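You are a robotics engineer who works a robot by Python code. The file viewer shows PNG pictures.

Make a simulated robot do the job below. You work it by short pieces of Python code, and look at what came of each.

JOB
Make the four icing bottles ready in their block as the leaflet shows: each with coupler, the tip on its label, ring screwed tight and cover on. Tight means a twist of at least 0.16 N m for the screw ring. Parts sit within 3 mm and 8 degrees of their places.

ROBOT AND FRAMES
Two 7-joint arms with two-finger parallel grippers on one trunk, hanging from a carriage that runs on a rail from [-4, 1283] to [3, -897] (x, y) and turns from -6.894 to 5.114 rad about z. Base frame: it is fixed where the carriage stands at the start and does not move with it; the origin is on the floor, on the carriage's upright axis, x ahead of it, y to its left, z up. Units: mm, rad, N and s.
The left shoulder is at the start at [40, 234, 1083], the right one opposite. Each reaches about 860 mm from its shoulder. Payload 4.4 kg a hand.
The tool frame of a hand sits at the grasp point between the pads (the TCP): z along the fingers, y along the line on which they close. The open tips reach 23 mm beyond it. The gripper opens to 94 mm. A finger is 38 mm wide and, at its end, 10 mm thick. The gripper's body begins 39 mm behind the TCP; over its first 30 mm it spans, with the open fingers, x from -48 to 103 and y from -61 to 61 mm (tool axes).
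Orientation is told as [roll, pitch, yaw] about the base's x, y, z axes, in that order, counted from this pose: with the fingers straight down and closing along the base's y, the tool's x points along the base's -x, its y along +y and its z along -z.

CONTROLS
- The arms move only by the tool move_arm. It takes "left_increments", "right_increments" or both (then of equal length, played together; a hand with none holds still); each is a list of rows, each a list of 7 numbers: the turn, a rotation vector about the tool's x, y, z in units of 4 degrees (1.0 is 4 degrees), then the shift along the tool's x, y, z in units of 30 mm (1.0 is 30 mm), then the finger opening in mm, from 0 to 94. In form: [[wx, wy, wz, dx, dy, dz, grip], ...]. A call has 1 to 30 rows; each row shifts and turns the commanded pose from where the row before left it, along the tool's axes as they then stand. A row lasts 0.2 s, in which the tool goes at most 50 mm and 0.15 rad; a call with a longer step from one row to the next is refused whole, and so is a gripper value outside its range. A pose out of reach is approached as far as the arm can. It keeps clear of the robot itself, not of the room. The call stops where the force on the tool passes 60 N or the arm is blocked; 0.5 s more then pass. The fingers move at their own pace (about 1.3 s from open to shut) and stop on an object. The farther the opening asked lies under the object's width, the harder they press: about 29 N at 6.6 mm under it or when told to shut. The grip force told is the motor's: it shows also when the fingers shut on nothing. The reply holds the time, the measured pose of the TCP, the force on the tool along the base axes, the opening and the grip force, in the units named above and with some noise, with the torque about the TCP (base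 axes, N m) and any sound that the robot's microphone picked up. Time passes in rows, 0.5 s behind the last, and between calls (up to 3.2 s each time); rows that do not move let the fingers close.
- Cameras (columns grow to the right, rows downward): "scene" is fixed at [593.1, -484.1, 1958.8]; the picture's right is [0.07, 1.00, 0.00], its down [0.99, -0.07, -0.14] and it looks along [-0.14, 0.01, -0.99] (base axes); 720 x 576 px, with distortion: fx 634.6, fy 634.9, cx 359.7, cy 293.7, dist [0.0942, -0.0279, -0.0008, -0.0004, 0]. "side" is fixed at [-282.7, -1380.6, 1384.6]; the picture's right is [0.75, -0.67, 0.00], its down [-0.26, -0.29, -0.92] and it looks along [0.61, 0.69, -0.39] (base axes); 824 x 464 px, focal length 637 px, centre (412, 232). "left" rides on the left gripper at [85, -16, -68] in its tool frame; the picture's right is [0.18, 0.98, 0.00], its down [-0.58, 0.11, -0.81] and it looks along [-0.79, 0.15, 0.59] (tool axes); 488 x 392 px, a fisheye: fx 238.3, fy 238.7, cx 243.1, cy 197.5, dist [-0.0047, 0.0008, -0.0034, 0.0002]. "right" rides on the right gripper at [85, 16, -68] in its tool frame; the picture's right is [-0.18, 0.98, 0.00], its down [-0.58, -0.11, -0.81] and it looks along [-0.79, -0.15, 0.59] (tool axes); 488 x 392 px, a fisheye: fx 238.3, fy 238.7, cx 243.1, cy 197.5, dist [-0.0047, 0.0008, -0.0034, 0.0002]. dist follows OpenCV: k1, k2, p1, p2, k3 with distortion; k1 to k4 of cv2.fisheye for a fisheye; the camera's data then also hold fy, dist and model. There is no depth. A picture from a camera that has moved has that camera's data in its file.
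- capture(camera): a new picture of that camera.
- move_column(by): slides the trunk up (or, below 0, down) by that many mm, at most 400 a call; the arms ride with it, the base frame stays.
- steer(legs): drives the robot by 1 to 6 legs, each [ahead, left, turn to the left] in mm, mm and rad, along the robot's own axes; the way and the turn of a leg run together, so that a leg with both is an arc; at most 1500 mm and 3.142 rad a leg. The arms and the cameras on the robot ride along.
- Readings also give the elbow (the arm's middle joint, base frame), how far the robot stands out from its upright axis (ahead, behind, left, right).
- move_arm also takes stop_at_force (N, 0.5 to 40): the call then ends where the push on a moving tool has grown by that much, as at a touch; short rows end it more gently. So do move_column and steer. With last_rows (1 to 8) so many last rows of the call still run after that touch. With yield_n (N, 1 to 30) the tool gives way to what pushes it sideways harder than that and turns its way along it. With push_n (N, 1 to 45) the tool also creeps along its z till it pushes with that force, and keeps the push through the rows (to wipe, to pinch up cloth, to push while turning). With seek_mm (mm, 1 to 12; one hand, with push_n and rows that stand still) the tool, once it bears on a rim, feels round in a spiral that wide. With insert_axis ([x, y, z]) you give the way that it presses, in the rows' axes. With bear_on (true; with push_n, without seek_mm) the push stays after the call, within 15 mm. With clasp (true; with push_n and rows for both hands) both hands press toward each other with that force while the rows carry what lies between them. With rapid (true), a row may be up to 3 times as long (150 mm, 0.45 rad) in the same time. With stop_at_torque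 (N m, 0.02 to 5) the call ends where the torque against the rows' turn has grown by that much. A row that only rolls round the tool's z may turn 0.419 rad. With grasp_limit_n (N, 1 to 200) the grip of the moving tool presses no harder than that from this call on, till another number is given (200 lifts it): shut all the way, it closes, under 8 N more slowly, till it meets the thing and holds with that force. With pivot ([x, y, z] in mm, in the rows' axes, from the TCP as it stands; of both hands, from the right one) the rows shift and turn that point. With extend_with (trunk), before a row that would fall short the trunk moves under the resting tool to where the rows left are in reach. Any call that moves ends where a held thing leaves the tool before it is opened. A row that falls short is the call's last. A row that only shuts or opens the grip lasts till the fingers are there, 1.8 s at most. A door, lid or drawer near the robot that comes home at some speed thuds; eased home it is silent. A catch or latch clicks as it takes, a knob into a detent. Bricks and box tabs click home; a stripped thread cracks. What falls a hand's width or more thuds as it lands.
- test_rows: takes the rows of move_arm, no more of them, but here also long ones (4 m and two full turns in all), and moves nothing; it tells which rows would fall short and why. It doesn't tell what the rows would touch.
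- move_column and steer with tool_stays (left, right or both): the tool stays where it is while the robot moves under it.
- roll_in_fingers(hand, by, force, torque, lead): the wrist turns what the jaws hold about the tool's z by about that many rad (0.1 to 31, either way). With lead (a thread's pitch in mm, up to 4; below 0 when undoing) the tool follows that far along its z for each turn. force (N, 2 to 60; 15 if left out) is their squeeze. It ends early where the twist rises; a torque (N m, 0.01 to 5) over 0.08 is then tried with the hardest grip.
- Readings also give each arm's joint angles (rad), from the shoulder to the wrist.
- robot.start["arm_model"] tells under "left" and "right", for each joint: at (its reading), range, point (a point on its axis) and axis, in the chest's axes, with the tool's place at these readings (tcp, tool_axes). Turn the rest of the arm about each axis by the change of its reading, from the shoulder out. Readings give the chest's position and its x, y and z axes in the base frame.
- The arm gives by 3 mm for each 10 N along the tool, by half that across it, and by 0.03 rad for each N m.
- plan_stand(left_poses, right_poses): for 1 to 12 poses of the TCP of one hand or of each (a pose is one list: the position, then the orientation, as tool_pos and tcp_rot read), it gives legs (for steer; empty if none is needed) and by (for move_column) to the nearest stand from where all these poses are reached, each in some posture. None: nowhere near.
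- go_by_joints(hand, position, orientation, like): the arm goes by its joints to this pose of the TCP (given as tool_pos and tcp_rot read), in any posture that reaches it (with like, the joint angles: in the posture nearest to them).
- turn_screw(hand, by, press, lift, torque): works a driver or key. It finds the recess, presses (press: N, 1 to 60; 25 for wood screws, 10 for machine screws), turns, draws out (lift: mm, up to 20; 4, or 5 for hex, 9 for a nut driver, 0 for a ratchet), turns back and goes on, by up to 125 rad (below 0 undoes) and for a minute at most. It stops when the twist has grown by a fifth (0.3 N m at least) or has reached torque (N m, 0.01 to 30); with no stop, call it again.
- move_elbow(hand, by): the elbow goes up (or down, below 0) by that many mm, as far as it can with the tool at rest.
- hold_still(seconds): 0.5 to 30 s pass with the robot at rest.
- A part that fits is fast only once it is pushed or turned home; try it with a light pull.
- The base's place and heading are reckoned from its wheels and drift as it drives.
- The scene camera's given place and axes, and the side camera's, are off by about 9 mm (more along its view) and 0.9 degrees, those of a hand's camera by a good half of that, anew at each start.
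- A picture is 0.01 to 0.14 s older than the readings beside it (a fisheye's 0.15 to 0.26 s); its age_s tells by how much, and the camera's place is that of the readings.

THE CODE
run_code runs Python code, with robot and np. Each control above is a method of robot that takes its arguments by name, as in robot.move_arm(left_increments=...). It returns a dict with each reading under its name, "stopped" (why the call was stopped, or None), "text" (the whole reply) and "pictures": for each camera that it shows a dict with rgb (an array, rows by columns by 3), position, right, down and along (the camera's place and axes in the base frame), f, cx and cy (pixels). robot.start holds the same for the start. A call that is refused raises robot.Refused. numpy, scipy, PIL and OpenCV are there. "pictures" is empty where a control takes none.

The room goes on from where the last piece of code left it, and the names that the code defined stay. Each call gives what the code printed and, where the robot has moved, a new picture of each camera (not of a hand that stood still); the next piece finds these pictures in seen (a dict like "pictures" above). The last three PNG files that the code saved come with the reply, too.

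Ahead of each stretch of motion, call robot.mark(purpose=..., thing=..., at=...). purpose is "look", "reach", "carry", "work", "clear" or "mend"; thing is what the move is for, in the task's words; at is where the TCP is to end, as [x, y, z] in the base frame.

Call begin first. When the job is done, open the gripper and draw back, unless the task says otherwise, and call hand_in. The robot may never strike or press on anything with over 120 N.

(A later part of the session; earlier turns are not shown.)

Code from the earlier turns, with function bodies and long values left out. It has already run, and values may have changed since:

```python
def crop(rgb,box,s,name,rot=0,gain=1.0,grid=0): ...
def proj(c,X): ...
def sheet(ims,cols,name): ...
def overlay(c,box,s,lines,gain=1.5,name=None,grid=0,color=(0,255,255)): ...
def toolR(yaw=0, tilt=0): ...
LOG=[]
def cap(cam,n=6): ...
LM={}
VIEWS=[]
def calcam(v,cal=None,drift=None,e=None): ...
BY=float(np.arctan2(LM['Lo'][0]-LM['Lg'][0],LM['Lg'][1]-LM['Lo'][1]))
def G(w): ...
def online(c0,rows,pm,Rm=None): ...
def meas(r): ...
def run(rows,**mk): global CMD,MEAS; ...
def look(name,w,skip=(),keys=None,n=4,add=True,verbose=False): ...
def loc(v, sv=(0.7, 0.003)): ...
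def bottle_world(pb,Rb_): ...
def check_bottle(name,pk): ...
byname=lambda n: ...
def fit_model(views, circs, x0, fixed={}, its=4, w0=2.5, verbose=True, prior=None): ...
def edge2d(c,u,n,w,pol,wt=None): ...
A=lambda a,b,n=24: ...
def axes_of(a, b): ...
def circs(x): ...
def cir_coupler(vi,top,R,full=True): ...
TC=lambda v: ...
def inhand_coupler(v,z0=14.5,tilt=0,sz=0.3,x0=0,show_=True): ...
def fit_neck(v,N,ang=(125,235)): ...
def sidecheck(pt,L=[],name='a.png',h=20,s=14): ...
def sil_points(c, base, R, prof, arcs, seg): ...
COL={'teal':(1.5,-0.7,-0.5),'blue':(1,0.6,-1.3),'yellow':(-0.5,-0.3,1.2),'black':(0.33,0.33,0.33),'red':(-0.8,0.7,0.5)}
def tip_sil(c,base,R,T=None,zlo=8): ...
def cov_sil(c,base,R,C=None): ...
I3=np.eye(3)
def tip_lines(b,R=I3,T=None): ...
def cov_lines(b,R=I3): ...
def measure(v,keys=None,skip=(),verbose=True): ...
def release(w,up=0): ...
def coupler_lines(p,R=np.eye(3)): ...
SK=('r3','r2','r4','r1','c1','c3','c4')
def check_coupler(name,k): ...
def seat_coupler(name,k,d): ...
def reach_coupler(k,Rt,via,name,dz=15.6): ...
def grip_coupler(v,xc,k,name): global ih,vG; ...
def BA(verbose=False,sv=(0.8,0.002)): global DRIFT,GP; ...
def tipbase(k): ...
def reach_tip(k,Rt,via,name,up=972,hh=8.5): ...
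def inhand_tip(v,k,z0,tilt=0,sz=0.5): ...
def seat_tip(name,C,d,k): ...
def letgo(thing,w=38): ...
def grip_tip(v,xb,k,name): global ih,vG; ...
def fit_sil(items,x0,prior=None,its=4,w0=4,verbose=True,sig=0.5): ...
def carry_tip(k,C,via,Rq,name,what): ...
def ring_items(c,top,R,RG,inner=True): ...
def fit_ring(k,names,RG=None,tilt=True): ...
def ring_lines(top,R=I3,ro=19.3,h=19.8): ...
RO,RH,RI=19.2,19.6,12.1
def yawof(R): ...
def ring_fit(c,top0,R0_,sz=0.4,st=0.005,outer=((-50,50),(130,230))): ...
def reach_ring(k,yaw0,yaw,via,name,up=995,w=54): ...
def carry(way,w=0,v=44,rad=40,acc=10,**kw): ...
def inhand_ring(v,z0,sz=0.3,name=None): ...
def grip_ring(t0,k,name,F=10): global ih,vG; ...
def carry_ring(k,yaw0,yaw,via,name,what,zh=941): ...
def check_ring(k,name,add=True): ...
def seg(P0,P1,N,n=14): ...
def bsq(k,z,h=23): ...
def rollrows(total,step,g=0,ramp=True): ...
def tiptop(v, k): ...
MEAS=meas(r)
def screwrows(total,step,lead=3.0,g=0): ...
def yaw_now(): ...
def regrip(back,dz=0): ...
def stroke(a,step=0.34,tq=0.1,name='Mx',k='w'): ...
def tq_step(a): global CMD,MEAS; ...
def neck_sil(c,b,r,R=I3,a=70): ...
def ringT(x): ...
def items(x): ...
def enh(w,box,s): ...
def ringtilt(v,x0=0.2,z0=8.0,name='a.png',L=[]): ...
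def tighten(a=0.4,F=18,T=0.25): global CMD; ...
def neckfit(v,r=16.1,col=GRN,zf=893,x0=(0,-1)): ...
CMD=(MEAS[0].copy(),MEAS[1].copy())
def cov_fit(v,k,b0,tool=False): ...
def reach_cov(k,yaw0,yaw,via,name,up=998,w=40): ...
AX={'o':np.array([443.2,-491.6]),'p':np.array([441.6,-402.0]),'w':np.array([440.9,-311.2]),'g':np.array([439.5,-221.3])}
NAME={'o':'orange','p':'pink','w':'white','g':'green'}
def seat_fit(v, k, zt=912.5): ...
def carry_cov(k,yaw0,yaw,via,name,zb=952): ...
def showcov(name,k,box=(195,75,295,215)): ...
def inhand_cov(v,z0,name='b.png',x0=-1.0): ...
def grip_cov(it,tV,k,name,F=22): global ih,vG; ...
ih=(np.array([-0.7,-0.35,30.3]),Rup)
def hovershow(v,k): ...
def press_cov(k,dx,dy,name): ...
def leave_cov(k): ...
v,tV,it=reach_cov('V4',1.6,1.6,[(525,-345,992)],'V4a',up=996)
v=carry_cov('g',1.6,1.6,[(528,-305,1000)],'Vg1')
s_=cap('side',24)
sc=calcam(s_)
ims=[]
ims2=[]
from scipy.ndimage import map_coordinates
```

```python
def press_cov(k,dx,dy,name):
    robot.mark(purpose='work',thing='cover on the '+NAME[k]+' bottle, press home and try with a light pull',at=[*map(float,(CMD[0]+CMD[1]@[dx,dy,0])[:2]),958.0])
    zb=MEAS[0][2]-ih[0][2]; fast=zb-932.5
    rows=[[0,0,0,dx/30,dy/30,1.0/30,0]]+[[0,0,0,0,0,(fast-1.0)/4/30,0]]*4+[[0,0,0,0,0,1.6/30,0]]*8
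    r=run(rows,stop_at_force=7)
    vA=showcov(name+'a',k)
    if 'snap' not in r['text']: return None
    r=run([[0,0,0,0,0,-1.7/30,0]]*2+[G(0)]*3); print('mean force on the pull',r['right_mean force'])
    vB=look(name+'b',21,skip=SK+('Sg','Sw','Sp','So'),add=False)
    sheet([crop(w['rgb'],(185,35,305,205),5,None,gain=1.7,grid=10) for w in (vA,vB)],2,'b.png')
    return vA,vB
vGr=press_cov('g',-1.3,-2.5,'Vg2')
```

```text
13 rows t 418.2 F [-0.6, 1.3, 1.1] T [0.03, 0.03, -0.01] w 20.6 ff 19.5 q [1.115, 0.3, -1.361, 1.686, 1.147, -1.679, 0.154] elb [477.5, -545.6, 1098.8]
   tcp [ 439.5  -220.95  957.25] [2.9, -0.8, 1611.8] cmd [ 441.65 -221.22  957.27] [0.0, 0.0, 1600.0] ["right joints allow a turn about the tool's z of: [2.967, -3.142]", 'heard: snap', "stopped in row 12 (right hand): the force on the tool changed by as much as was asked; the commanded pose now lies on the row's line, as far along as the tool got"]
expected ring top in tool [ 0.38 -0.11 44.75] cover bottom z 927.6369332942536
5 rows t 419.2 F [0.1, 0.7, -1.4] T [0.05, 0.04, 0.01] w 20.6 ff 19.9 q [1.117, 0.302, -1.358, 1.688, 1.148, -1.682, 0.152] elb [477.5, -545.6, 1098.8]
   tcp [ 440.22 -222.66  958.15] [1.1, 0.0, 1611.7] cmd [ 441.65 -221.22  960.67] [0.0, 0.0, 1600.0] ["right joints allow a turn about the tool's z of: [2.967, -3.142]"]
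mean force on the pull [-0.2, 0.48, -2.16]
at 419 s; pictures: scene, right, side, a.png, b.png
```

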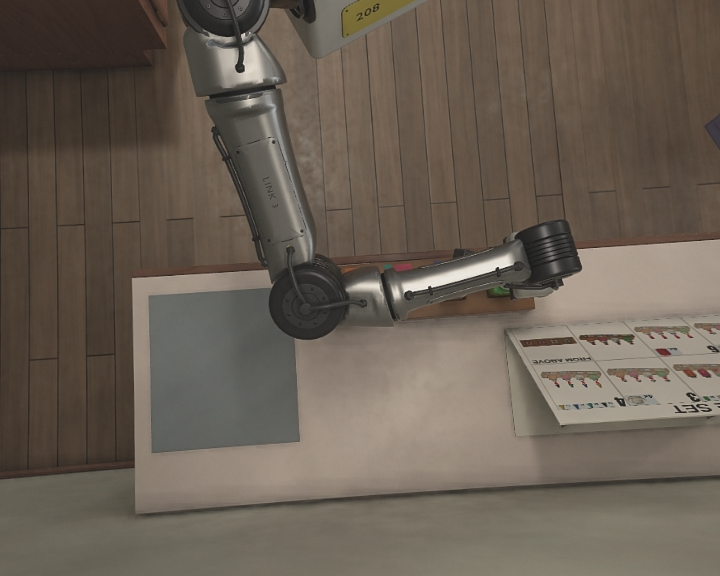

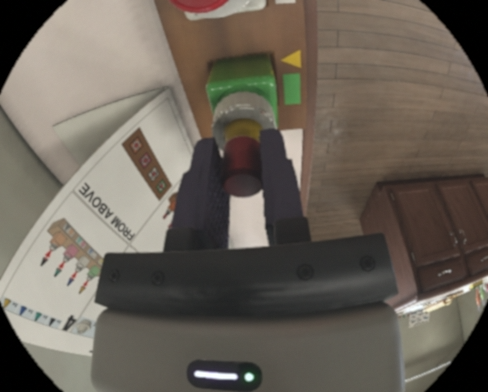

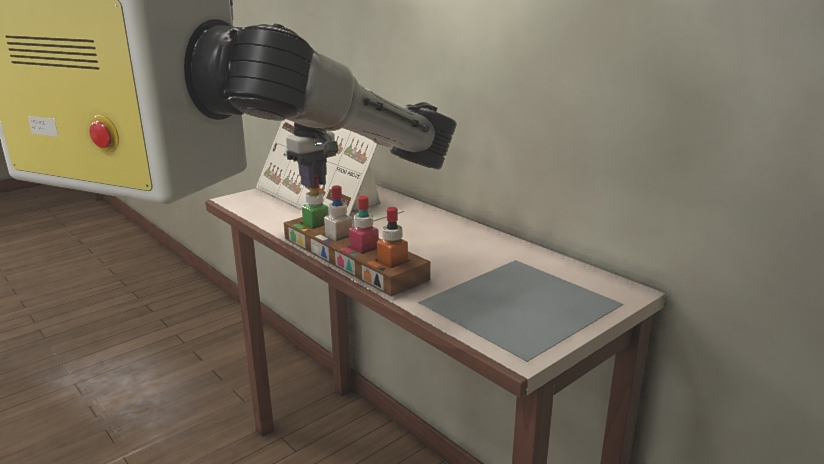

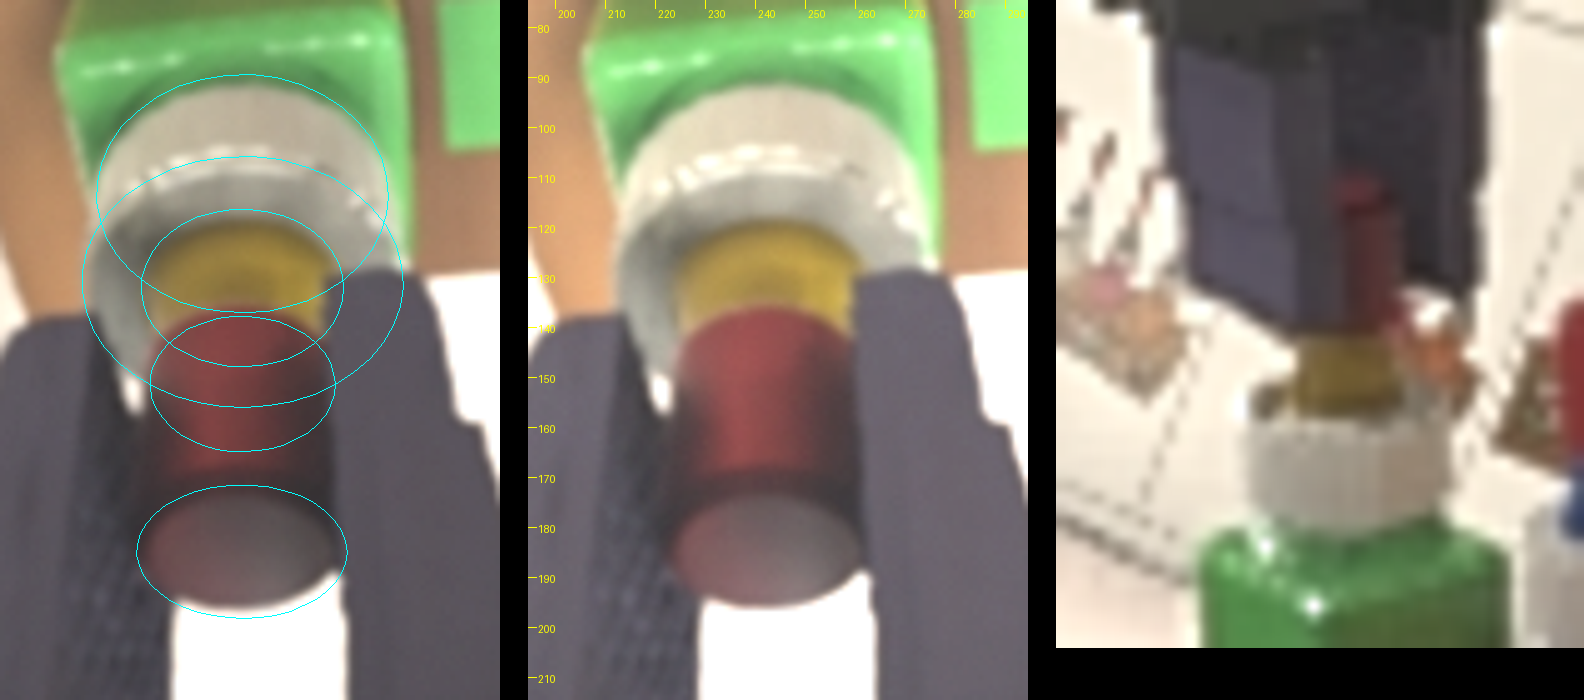

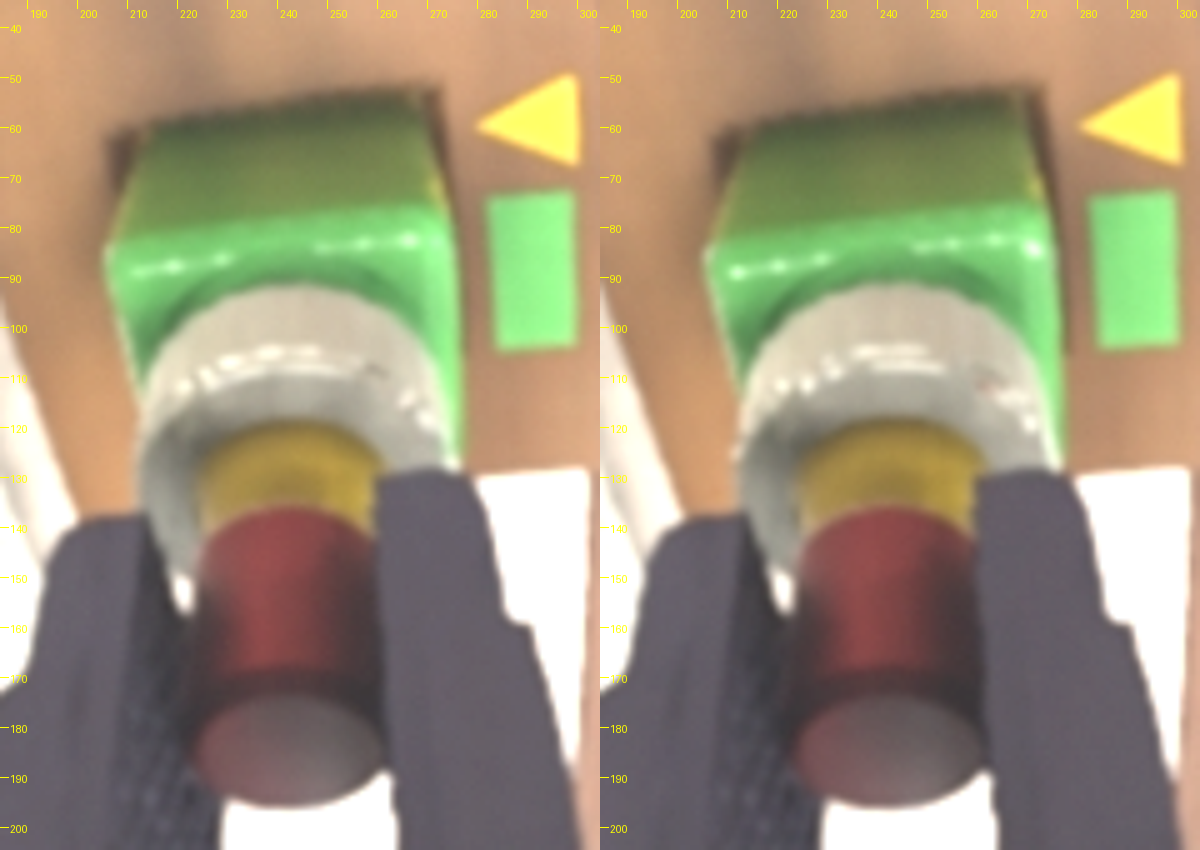

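```python
leave_cov('g')
robot.mark(purpose='clear',thing='the four icing bottles',at=[340,-370,1100])
r=carry([(np.array([*CMD[0][:2],1030]),CMD[1]),(np.array([340,-370,1100]),toolR(0.3))],w=80,rad=[35],v=40,gspan=(0.3,0.9),g0=38)
s_=cap('side',16); sc=calcam(s_); c_=cap('scene',16); cc=calcam(c_); h_=cap('right',8)
crop(s_['rgb'],(275,165,440,300),9,'a.png',gain=1.25)
crop(c_['rgb'],(305,240,545,335),7,'b.png',gain=1.3)
crop(h_['rgb'],(60,0,430,200),4.5,'c.png',gain=1.2)
```

```text
4 rows t 420.5 F [-0.4, -0.2, 0.4] T [0.01, -0.02, -0.01] w 37.4 ff 0.1 q [1.114, 0.304, -1.361, 1.688, 1.143, -1.677, 0.152] elb [474.3, -548.4, 1097.1]
   tcp [ 440.34 -222.08  955.64] [0.9, -0.4, 1611.0] cmd [ 441.65 -221.22  956.87] [0.0, 0.0, 1600.0] ["right joints allow a turn about the tool's z of: [2.967, -3.142]"]
16 rows t 424.3 F [-0.7, -1.0, 0.2] T [-0.04, -0.02, -0.02] w 80.0 ff 0.0 q [1.461, 0.606, -1.417, 2.396, 1.574, -1.703, 1.925] elb [514.9, -647.2, 1220.1]
   tcp [ 339.04 -370.81 1099.03] [-4.6, -3.7, 306.1] cmd [ 340. -370. 1100.] [0.0, 0.0, 300.0] ["right joints allow a turn about the tool's z of: [1.047, -4.887]"]
at 424 s; pictures: scene, right, side, a.png, b.png, c.png
```

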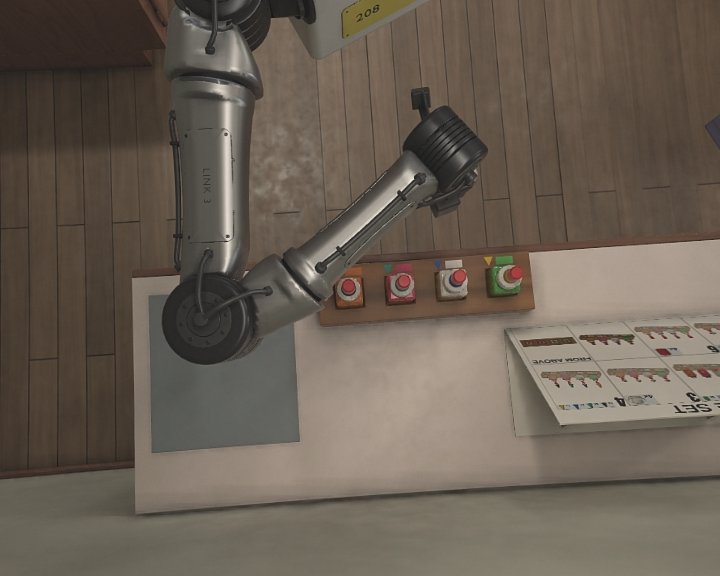

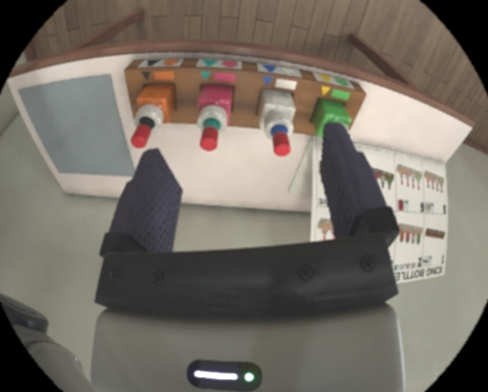

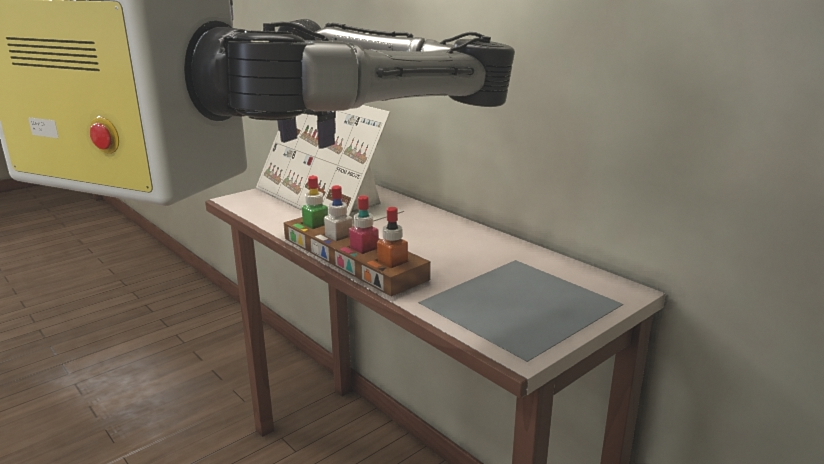

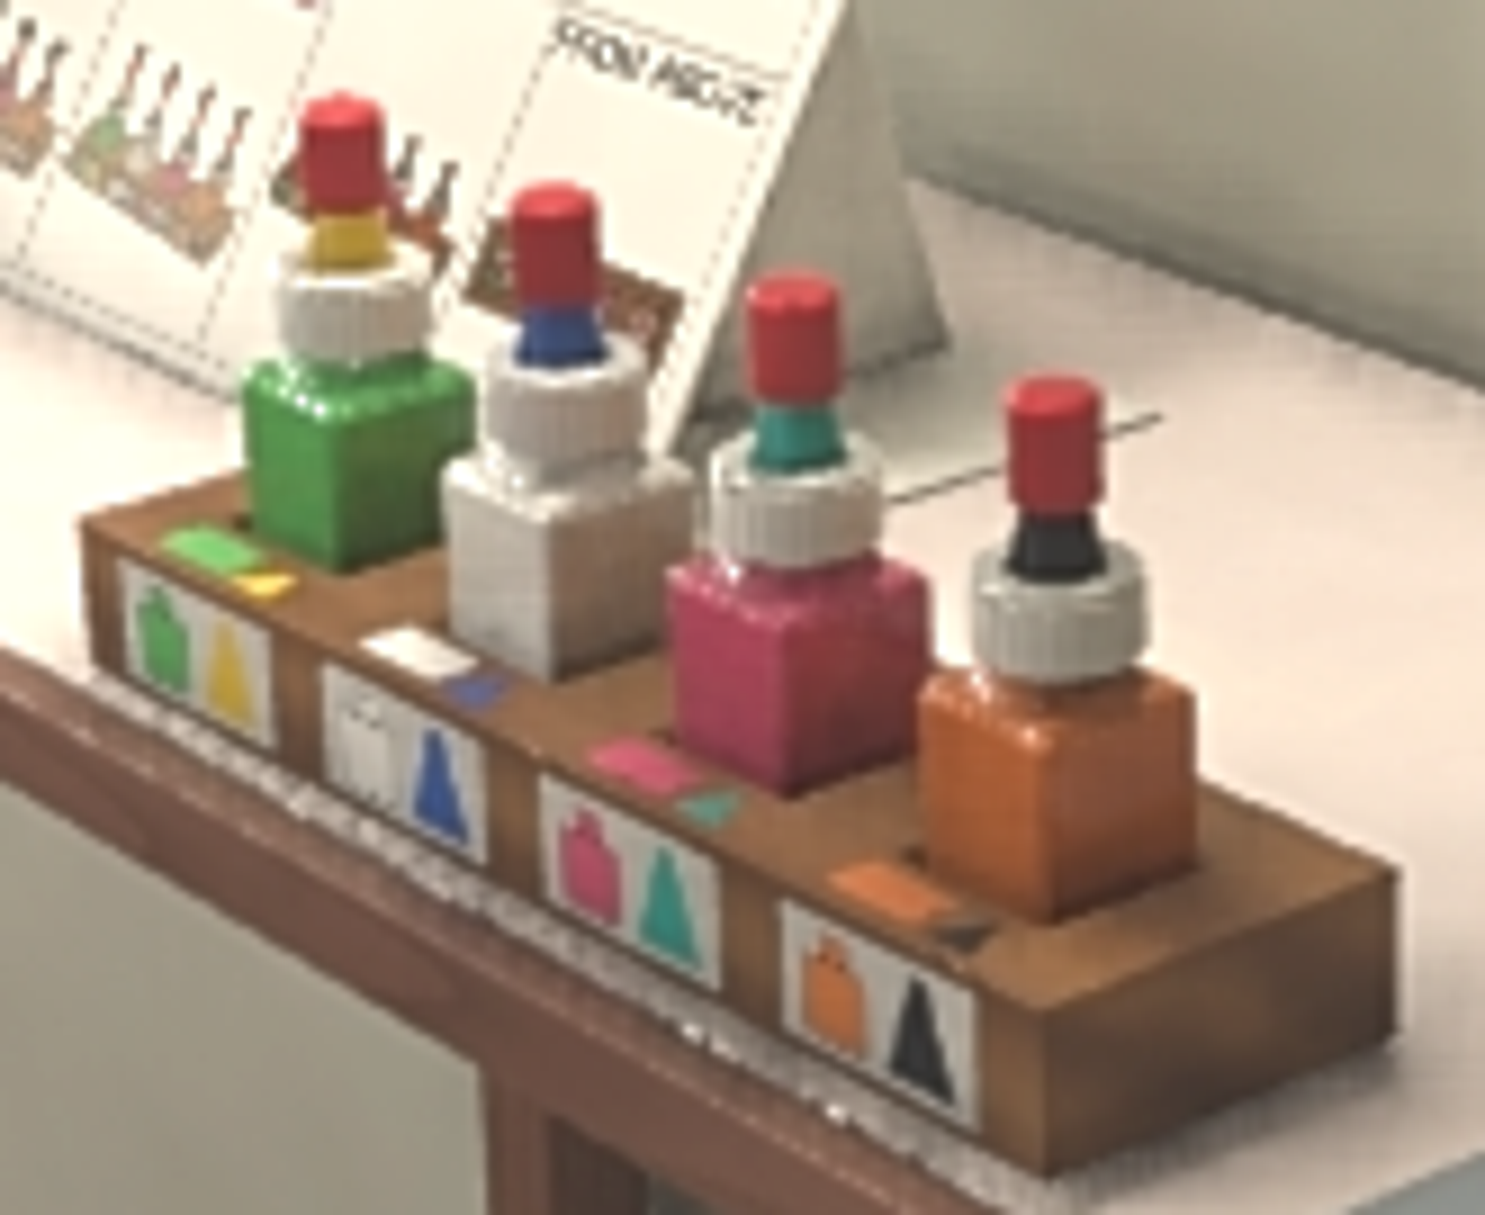

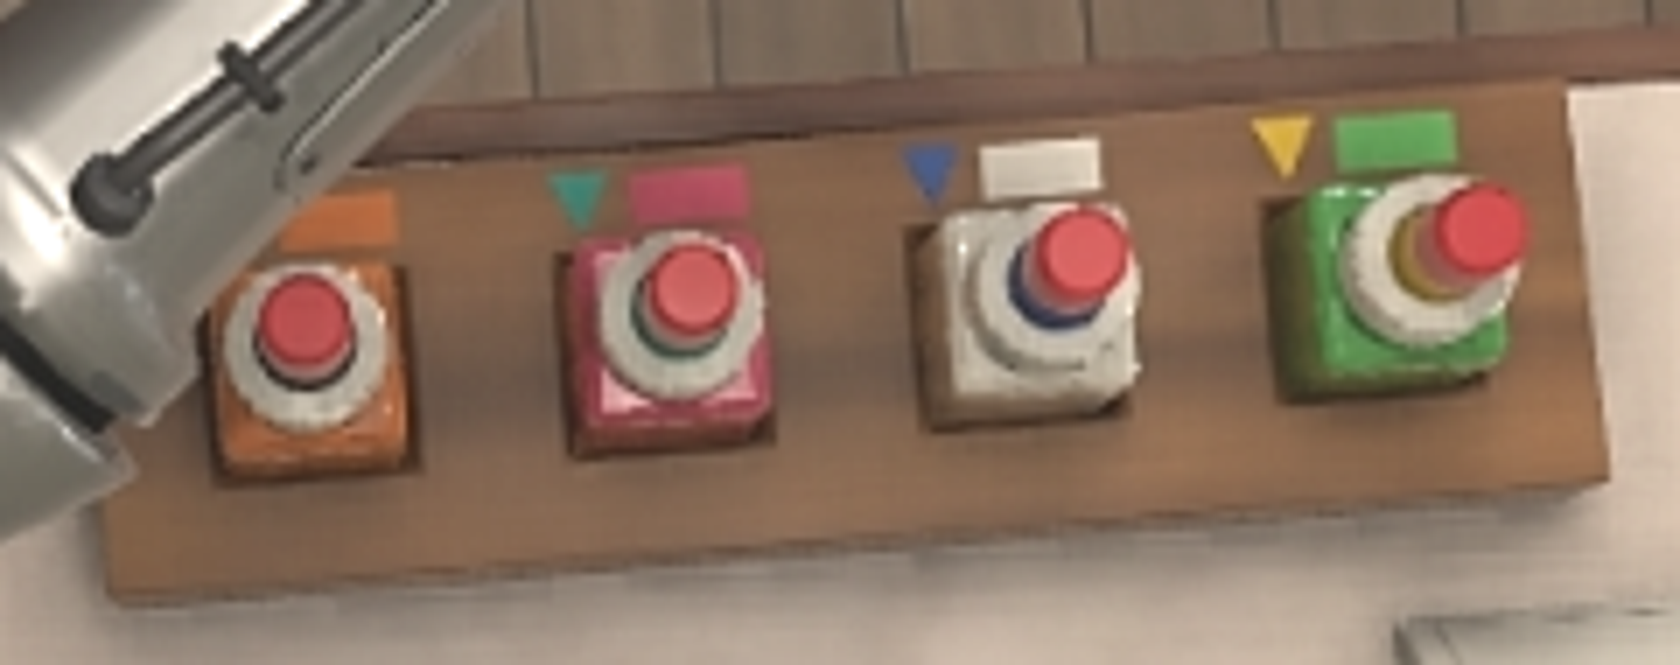

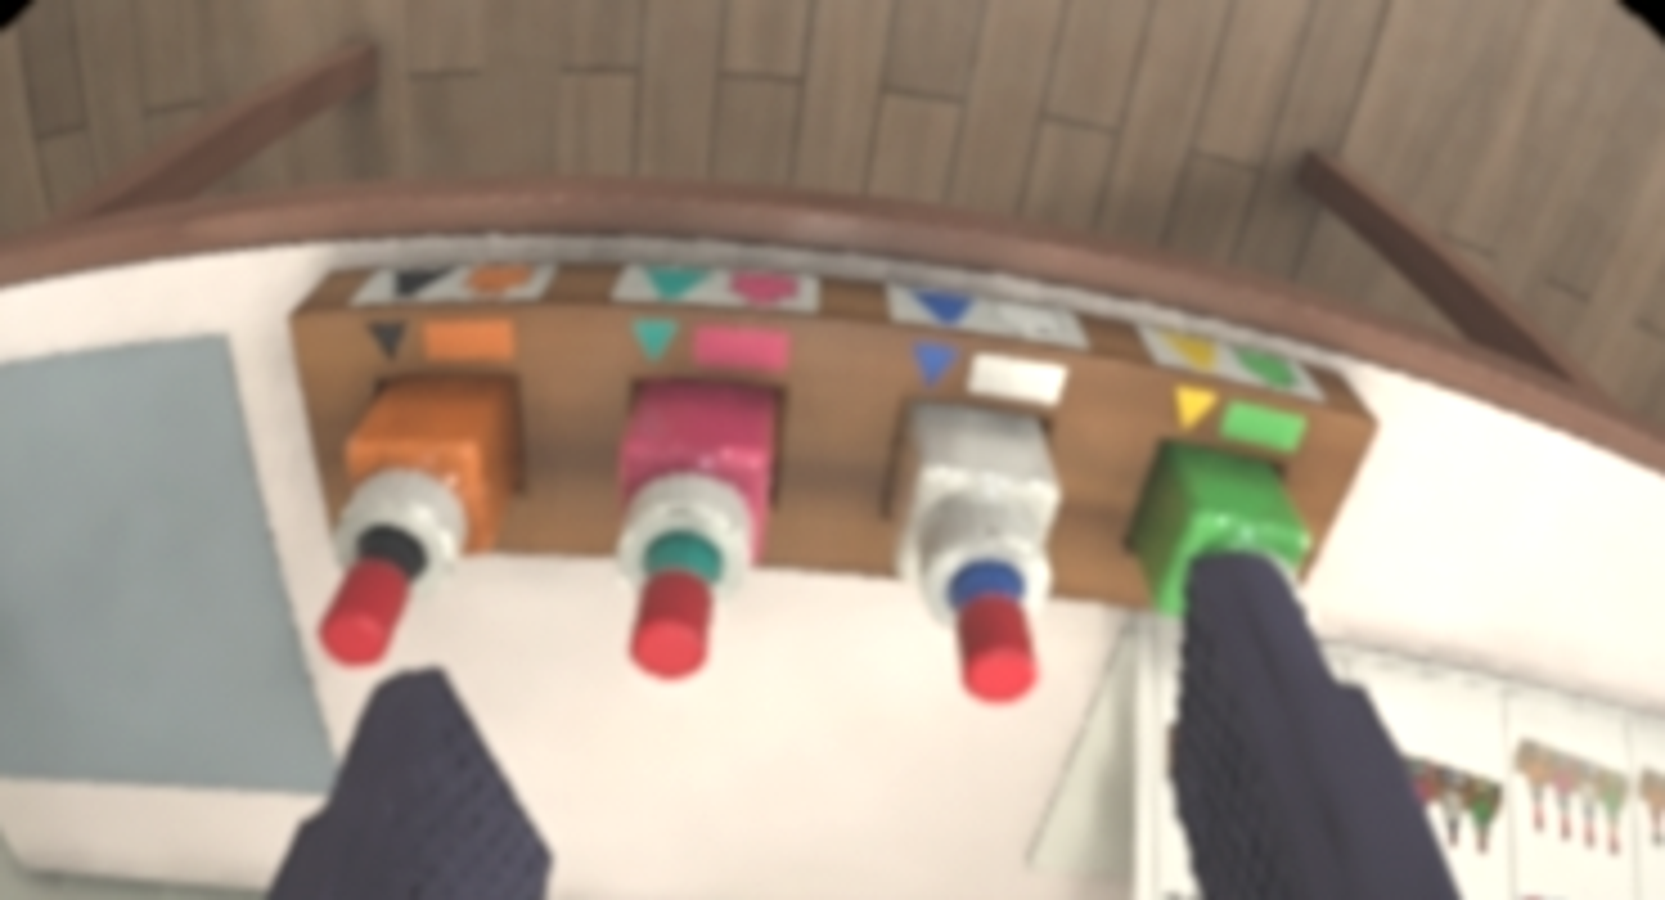

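```python
vF=look('Fin',80,skip=SK+('Sg','Sw','Sp','So'),add=False,verbose=True,n=8); p,R=loc(vF); hc=calcam(vF,e=vF['e'])
for c in (sc,cc): c['mask']=None
hc['mask']=vF['mask']
ey=np.array([-np.sin(BY),np.cos(BY)])
for k in 'gwpo':
    cams=[sc,cc]+([hc] if k!='g' else [])
    x=fit_sil(lambda x:[(c,cov_sil(c,np.array(x[:3]),I3,(10.5,24.2)),1,COL['red']) for c in cams],[*AX[k],928],w0=3,verbose=False)
    print(k,'cover base',x,np.round(fit_sil.q,2),'from label',np.round(x[:2]-LM['L'+k][:2],1))
# block corners now and at the start of the rings
old=[w for w in VIEWS if w['name']=='S5scene'][0]
import cv2
for nm,b in (('+y end',(512,245,545,320)),('-y end',(312,312,345,335))):
    A=old['f32'][b[1]:b[3],b[0]:b[2]].mean(2).astype(np.float32); B_=c_['f32'][b[1]:b[3],b[0]:b[2]].mean(2).astype(np.float32)
    if nm=='+y end': A=A[45:];B_=B_[45:]
    W_=np.eye(2,3,dtype=np.float32); ccv,W_=cv2.findTransformECC(A,B_,W_,cv2.MOTION_TRANSLATION); print(nm,'shift mm',W_[:,2]*1.78,round(ccv,3))
L=[[LM['blk1'],LM['blk2'],LM['blk3'],LM['blk4'],LM['blk1']]]+[l for k in 'gwpo' for l in cov_lines(np.r_[AX[k],928])+ring_lines(np.r_[AX[k],912.7],I3,RO,RH)]
overlay(sc,(275,165,440,300),8,L,gain=1.2,name='a.png')
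print([l for r_ in LOG for l in r_['text'].split('\n') if l.startswith('heard')])
```

```text
Lg [-1.02 -0.73] [ 7.2 15.2] 0.14 
    Lw [-0.85 -0.53] [ 7.4 15.4] 0.11 
    Lp [-0.86 -0.63] [ 7.1 15. ] 0.14 
    Lo [-0.75 -0.65] [ 7.3 15.1] 0.17 
    matA [-0.35 -1.02] 0 0.1 
    matC [ 0.14 -1.83] 0 0.1 
   loc ['Lg', 'Lw', 'Lp', 'Lo', 'matA', 'matC'] e [ 0.42  0.   -0.14] [ 1.93 -1.03 -0.2 ] tcp [ 339.53 -370.7  1099.01] [ -3.04  -5.31 305.93]
g cover base [ 440.33 -220.28  928.31] [0.11 0.88] from label [39.6 -8.6]
w cover base [ 440.22 -311.48  928.13] [0.23 0.93] from label [38.3 -9.9]
p cover base [ 442.41 -401.3   928.29] [0.28 1.  ] from label [39.3 -9.8]
o cover base [ 444.47 -490.78  928.22] [0.31 0.93] from label [40.1 -9.6]
+y end shift mm [-0.24  0.2 ] 0.991
-y end shift mm [-0.77 -2.11] 0.822
['heard: snap', 'heard: snap', 'heard: snap', 'heard: snap']
at 424 s; pictures: a.png
```

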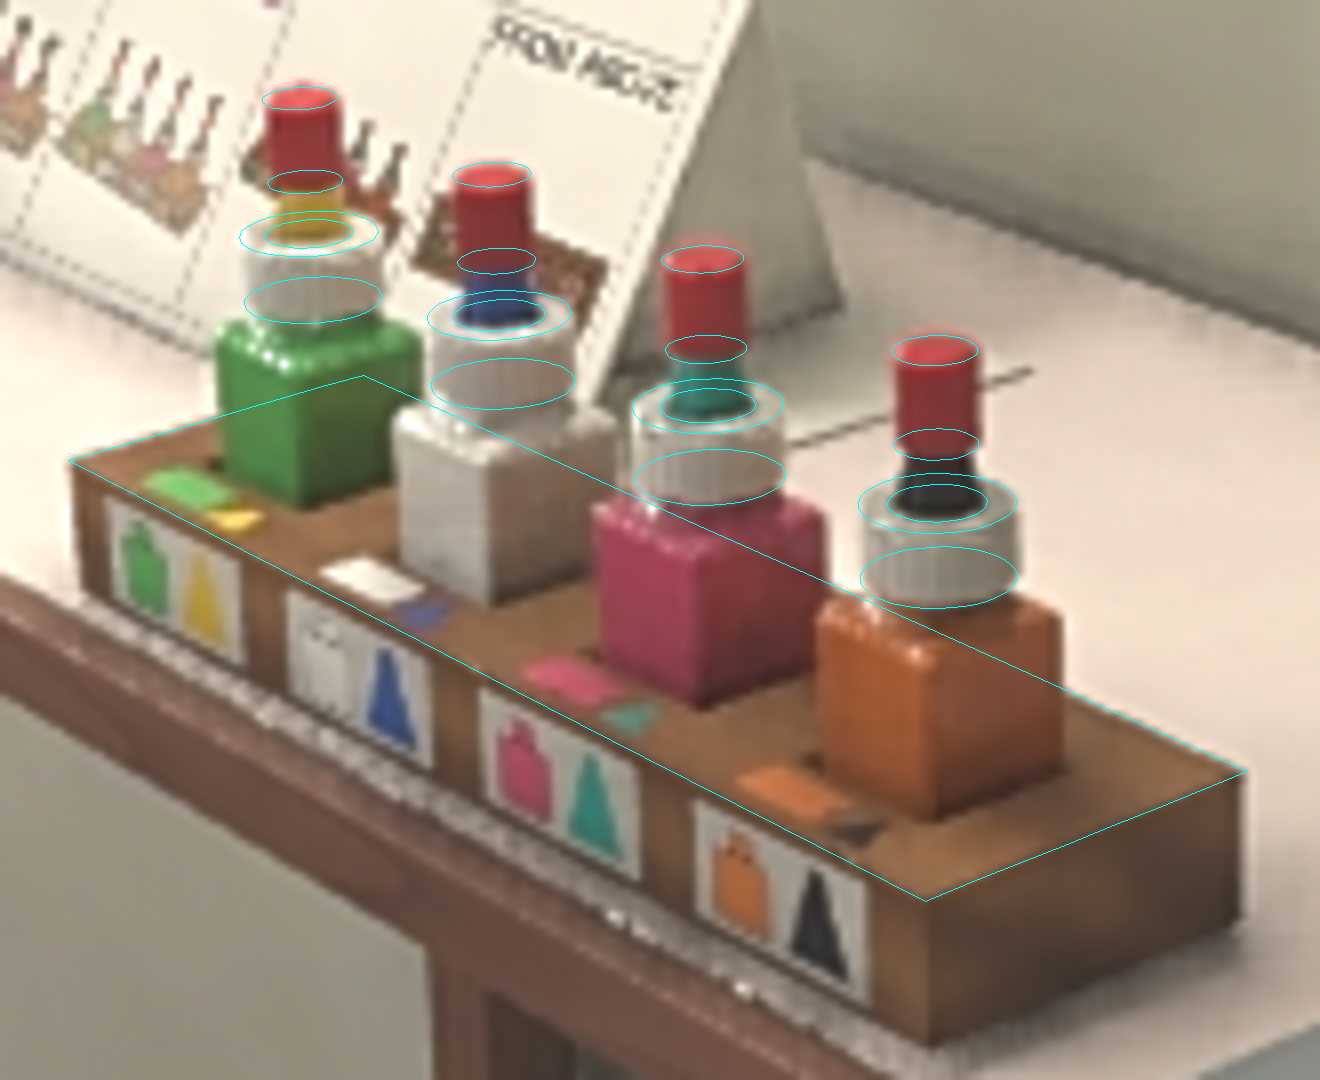

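Request:
hand_in()

```text
Handed in.
```

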